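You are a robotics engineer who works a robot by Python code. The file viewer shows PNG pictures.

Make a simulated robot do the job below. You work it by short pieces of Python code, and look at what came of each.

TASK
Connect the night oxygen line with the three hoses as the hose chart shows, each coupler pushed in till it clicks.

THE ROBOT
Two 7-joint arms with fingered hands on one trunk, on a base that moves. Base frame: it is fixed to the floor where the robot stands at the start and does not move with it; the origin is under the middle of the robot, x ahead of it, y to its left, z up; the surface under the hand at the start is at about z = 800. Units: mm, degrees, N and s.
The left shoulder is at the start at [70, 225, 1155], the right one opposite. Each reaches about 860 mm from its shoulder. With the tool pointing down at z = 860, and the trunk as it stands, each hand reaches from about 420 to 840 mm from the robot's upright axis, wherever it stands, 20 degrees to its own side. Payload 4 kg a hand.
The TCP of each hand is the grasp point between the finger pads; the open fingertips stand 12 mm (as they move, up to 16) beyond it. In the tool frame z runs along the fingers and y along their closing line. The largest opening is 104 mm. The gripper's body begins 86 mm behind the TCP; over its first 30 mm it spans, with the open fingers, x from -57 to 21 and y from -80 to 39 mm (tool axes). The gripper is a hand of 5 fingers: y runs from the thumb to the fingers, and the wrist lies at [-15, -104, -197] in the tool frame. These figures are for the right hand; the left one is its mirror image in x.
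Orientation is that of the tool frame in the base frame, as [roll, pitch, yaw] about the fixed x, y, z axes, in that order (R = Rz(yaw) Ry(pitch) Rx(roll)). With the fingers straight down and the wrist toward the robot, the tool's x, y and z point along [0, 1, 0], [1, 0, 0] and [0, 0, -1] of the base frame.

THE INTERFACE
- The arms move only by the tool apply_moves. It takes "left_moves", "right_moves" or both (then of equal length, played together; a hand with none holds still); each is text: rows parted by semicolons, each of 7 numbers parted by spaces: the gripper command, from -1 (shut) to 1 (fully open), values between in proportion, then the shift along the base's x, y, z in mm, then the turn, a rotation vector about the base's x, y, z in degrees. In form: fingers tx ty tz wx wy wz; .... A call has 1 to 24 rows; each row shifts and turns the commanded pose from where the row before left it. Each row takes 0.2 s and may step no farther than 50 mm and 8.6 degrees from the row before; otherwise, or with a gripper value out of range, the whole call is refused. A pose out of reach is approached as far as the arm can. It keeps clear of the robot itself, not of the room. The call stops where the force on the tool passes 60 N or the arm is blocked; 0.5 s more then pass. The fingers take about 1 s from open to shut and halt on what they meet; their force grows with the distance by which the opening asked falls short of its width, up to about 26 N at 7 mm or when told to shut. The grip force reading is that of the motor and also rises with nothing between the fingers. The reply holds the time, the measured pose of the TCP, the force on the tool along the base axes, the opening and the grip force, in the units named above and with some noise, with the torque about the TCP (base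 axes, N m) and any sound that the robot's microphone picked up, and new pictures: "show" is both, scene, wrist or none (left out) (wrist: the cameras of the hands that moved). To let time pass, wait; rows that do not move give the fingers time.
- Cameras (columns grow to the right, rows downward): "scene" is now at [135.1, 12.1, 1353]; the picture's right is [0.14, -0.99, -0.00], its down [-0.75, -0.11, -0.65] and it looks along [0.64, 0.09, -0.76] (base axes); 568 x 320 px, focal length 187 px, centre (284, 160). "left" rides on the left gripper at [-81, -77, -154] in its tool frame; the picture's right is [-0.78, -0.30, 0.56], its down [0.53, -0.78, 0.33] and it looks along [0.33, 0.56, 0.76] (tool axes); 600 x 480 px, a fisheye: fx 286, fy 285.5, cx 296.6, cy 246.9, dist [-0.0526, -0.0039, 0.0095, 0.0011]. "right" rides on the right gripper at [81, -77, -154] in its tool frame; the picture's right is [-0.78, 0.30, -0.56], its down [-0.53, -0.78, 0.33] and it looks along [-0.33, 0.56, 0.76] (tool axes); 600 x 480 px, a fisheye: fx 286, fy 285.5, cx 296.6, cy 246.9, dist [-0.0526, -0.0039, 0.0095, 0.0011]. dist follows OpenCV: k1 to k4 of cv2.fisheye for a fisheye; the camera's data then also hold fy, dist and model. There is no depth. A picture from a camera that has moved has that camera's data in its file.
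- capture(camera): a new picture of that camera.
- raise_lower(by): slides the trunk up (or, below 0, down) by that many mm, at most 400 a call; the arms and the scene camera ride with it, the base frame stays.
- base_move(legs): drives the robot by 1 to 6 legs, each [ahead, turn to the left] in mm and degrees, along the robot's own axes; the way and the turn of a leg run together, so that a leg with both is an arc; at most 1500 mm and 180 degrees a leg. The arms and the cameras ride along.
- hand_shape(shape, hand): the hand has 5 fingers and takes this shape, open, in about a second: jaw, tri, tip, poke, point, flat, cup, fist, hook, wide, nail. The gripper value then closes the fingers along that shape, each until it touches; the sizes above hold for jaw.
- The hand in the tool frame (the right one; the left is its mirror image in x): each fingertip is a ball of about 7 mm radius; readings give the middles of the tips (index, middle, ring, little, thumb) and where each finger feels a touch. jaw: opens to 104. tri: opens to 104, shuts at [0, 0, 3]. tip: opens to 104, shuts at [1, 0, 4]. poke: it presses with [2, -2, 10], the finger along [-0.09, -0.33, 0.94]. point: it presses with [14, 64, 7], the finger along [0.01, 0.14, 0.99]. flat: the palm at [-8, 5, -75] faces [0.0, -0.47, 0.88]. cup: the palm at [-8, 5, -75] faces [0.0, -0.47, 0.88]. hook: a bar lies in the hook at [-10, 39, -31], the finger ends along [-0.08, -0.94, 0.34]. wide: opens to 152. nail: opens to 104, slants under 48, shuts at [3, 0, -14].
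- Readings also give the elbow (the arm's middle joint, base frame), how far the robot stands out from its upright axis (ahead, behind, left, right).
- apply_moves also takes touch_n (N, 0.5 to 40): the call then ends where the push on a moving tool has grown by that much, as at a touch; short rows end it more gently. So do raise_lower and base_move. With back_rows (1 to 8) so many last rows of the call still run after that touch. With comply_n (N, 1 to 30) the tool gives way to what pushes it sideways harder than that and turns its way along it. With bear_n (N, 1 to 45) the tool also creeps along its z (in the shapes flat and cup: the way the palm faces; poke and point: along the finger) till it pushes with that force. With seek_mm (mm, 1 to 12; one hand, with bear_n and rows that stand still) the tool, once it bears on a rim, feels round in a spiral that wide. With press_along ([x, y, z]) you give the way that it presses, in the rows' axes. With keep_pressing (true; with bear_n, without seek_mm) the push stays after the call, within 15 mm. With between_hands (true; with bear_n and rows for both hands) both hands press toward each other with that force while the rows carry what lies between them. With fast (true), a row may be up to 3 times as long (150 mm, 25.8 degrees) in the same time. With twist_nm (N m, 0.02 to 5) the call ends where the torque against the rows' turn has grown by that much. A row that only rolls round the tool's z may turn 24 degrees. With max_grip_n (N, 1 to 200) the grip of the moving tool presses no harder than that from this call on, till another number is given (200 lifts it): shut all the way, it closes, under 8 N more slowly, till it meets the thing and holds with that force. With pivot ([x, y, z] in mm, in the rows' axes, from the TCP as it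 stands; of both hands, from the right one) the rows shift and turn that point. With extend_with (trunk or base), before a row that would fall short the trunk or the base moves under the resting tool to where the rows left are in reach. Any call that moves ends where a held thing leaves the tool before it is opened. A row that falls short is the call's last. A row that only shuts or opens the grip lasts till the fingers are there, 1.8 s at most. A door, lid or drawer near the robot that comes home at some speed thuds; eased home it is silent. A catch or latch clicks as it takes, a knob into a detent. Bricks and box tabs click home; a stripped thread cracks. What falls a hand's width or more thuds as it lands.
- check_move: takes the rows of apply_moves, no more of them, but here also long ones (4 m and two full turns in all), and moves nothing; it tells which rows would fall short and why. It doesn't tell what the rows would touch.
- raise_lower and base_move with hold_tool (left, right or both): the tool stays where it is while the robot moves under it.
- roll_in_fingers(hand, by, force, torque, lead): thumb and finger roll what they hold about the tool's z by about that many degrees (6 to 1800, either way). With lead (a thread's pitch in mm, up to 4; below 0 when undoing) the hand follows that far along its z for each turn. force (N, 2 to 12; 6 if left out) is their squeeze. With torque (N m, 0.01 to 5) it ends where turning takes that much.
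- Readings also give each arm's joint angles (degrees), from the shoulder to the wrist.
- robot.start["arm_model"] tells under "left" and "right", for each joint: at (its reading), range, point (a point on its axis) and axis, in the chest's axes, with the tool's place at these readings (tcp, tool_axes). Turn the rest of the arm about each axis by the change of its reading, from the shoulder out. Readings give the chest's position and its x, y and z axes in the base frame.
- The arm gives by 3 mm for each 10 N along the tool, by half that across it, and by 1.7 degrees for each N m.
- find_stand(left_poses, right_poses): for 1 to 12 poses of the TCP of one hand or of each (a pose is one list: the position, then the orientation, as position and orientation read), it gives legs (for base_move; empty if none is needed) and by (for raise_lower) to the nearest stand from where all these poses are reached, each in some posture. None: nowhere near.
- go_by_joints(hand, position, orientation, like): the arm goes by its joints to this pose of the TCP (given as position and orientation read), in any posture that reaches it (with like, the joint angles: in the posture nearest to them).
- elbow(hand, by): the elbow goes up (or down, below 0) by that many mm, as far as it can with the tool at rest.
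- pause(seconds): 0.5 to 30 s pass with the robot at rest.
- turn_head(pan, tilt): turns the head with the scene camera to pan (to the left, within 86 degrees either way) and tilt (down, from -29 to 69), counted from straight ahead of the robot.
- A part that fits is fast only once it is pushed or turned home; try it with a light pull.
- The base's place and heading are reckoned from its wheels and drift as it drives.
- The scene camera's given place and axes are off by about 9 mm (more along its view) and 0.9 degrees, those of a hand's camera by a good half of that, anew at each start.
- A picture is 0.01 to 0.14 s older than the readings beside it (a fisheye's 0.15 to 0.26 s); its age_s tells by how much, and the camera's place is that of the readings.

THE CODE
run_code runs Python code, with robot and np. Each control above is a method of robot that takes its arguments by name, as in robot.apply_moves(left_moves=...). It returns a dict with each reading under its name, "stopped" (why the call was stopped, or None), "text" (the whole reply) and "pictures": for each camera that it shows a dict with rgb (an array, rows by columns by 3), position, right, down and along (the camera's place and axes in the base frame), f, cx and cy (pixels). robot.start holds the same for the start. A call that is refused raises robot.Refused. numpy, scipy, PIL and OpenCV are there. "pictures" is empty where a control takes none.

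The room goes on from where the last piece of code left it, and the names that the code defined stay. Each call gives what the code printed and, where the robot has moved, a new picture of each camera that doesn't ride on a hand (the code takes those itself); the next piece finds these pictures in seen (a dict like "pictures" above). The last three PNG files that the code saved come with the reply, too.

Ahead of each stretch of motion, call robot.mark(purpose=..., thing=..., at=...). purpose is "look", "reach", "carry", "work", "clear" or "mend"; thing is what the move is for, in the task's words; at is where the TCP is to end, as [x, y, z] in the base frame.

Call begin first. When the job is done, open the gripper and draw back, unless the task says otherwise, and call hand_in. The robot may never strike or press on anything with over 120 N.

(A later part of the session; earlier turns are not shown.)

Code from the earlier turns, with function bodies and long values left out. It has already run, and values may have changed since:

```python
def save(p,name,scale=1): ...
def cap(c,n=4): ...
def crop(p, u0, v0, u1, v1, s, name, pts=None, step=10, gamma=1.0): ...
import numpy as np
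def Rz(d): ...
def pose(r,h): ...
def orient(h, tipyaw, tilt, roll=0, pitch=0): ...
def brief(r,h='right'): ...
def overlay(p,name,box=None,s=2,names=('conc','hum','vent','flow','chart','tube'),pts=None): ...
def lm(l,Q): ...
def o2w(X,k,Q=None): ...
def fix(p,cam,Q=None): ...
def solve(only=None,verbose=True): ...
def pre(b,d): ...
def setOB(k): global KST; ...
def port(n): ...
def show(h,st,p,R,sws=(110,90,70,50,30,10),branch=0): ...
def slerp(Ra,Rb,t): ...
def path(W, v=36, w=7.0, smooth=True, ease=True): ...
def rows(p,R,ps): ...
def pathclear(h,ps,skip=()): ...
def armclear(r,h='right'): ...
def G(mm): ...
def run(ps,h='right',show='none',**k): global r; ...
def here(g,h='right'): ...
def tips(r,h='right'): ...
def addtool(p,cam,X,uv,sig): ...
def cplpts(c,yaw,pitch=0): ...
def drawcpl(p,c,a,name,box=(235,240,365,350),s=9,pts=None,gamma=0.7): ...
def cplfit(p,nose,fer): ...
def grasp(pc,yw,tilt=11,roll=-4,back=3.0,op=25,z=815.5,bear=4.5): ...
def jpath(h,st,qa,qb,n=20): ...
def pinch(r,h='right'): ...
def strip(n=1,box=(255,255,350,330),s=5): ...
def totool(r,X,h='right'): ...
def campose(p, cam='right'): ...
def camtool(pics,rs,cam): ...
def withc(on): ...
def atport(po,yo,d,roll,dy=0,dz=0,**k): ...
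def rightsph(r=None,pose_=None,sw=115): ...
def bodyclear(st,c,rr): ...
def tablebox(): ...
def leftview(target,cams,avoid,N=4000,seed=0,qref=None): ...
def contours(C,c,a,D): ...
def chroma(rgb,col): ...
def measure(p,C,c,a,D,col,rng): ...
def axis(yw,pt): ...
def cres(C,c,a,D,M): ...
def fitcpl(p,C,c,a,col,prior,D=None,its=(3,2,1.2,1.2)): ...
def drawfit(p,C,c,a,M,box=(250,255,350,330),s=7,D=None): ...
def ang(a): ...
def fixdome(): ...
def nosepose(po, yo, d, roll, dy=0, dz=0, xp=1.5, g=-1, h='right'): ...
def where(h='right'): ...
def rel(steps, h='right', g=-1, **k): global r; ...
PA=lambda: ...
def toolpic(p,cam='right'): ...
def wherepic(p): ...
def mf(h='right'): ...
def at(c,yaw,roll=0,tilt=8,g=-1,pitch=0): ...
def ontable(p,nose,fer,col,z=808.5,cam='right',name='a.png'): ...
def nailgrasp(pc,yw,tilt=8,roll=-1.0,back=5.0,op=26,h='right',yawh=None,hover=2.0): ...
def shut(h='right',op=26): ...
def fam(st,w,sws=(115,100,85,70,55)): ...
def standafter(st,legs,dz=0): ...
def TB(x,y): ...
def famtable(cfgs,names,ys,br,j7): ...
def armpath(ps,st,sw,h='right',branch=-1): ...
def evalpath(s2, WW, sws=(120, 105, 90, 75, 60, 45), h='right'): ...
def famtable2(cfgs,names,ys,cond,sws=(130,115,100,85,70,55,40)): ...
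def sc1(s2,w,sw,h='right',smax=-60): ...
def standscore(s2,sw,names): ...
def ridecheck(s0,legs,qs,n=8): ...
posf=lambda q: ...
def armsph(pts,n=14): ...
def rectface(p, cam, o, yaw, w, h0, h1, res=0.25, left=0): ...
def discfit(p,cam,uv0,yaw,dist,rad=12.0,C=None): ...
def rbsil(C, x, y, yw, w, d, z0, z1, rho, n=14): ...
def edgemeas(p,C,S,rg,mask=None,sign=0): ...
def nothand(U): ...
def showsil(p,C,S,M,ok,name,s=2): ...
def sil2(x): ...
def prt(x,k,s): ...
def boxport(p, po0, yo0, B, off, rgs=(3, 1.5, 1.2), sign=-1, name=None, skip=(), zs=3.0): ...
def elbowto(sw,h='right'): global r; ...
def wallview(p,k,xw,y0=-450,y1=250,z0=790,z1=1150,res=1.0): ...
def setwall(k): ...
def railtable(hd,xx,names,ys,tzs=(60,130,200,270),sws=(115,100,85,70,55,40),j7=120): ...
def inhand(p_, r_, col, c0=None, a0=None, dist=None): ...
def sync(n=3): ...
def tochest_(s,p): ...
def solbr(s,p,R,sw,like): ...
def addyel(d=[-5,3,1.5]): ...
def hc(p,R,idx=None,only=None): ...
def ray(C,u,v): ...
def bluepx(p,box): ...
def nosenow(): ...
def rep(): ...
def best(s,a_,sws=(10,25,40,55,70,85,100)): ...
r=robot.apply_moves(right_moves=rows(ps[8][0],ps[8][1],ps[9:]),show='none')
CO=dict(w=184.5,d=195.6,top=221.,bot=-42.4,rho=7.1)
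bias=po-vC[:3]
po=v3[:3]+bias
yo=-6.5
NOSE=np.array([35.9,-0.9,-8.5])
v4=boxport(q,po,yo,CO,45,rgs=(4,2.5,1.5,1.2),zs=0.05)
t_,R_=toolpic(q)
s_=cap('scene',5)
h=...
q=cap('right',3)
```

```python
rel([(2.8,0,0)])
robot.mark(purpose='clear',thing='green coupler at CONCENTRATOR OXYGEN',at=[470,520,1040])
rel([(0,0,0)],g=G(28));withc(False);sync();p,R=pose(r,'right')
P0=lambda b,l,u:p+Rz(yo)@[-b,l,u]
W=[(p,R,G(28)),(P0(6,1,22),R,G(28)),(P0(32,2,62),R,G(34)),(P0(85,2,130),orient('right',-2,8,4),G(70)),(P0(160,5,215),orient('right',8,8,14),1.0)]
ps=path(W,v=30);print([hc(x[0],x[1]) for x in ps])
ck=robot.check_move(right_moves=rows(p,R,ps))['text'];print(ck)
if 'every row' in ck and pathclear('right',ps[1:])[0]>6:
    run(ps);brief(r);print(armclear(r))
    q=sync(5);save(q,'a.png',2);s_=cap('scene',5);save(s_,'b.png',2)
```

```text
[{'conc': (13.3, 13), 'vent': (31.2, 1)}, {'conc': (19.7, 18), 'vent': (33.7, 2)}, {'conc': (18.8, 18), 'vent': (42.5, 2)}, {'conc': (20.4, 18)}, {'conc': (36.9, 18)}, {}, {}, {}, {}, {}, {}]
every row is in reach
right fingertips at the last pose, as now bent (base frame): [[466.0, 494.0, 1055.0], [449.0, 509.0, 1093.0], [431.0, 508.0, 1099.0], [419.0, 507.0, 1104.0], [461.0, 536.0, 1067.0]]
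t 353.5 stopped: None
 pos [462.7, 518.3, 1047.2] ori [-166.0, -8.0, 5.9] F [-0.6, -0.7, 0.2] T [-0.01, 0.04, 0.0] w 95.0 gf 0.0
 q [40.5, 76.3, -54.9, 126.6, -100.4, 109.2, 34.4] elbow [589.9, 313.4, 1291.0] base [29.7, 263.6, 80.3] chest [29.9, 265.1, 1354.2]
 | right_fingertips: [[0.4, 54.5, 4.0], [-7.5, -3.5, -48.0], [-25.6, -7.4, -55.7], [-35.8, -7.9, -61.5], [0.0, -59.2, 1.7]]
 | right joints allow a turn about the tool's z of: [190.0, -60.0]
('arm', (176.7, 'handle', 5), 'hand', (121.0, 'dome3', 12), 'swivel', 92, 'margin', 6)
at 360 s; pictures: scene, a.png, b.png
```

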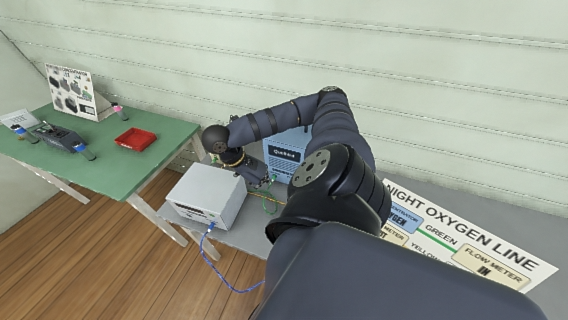

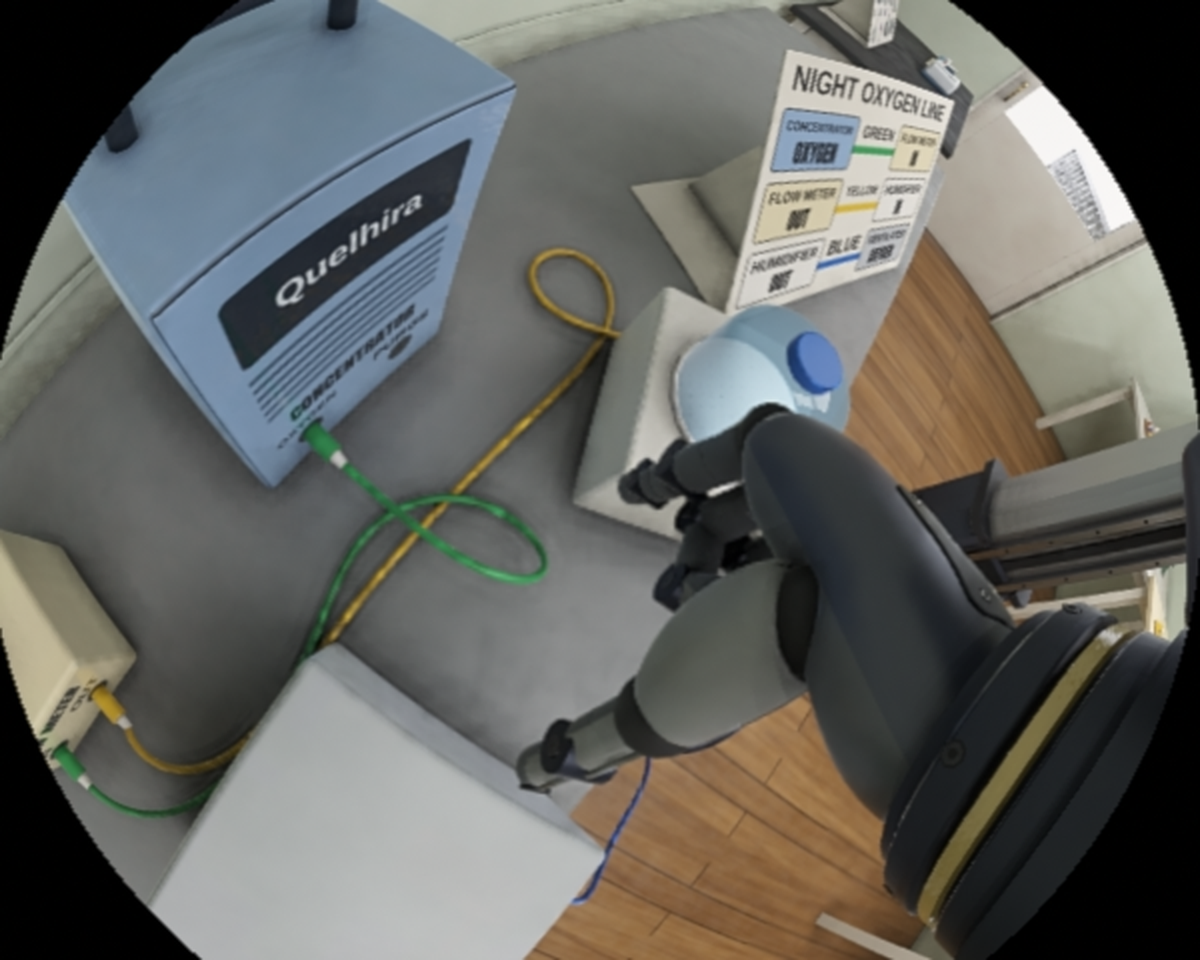

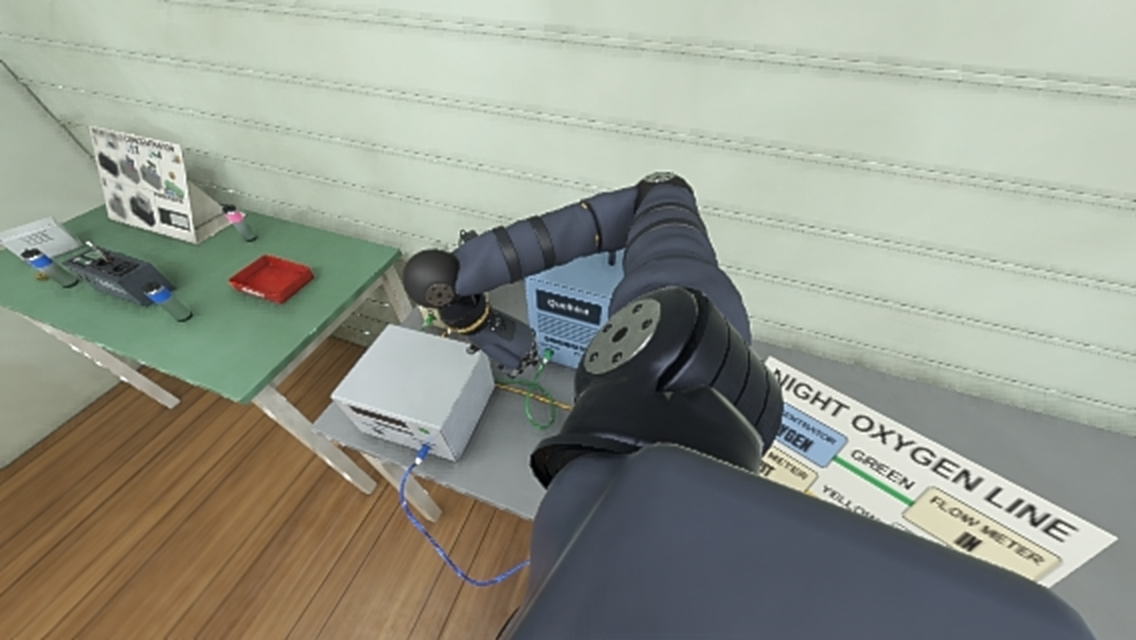

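```python
overlay(fix(q,'right'),'a.png',s=2)
crop(q,10,190,290,420,4,'b.png')
lp=cap('left',4);crop(lp,440,200,600,420,5,'c.png',gamma=0.8)
print([l for l in r['text'].split('\n') if 'heard' in l or 'touch' in l])
```

```text
[]
at 363 s; pictures: a.png, b.png, c.png
```

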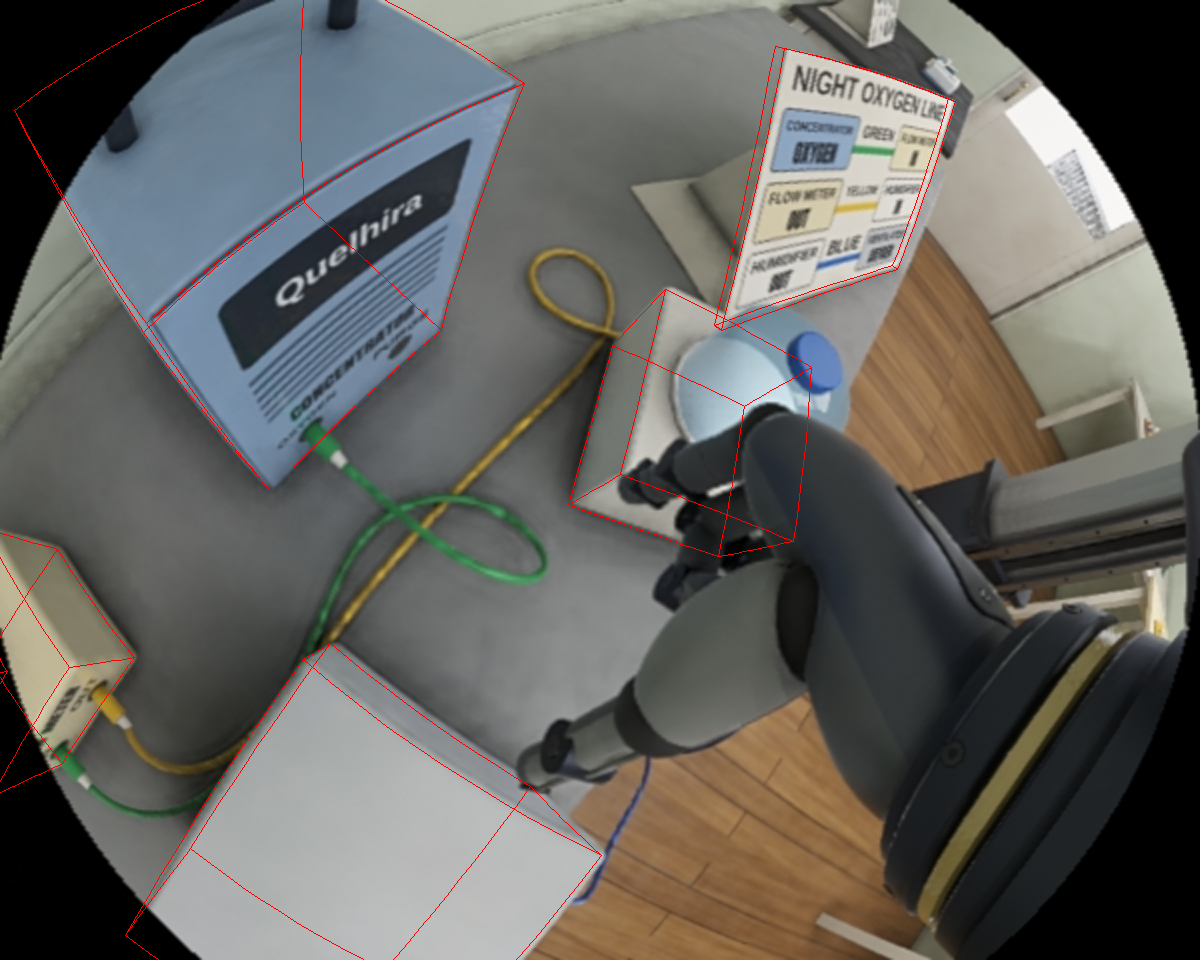

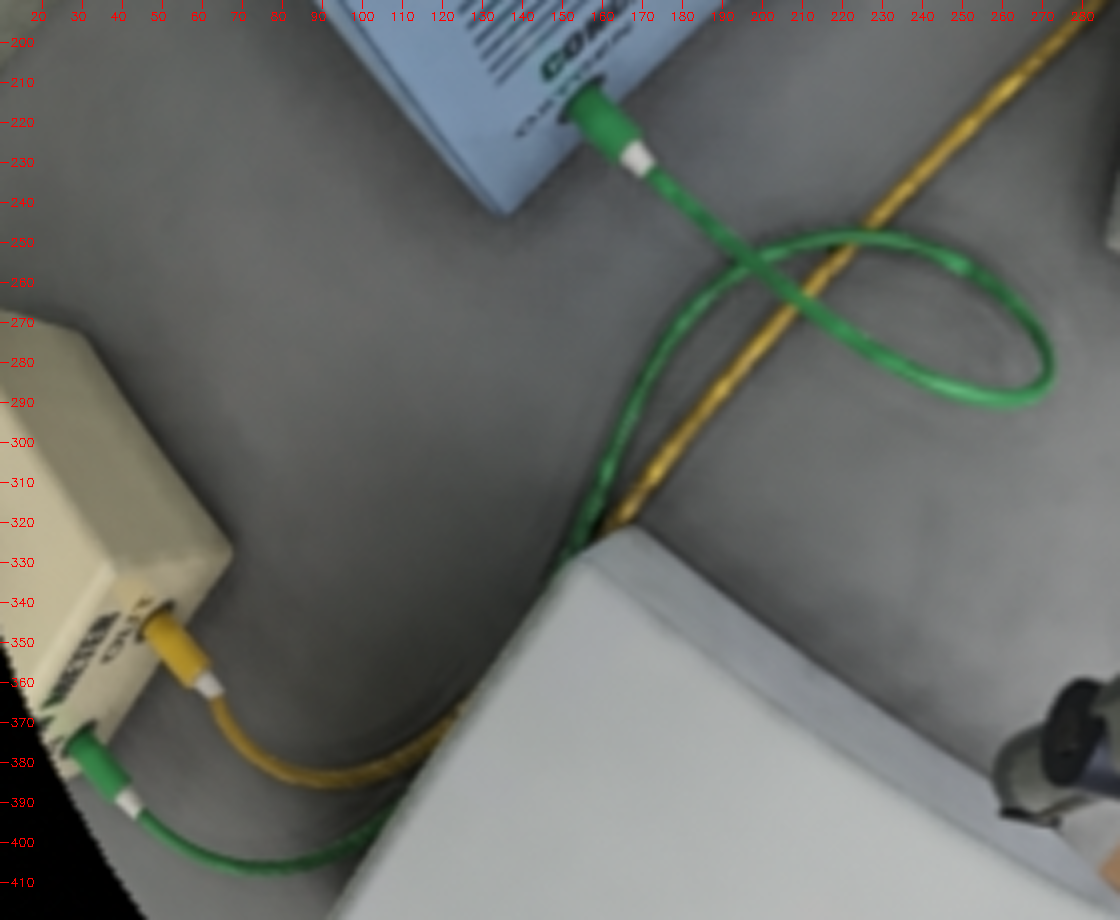

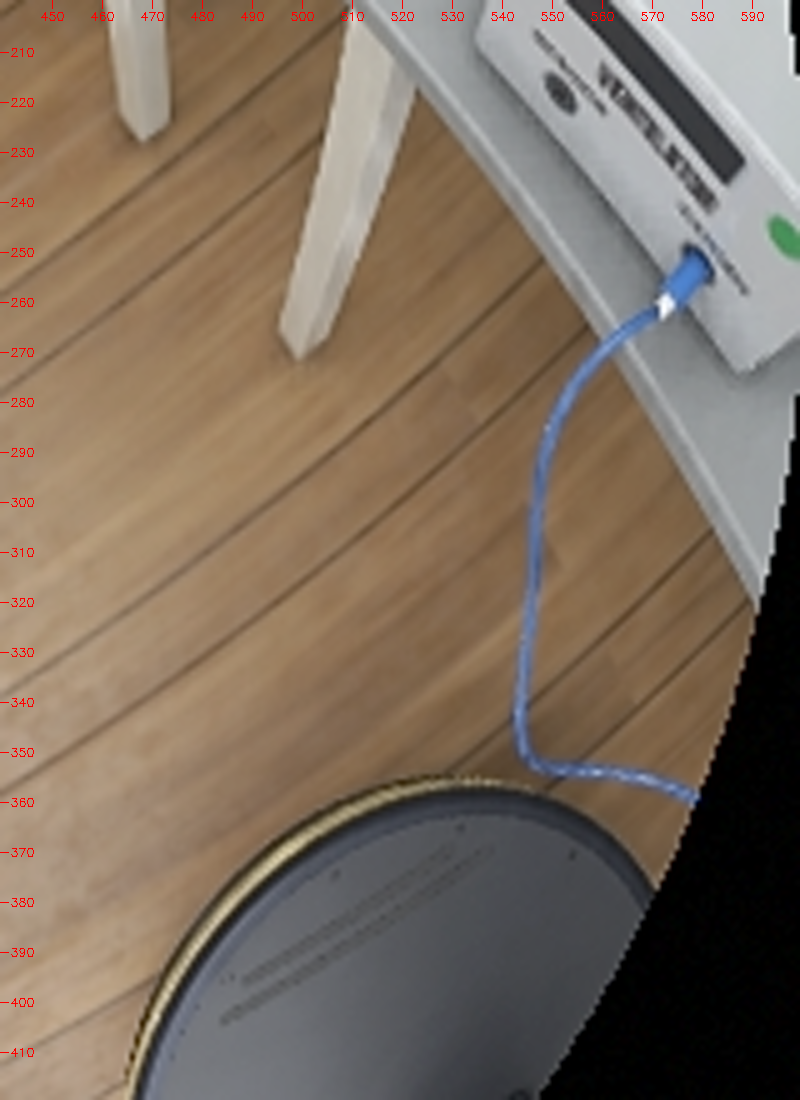

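Request:
hand_in()

```text
Handed in.
```

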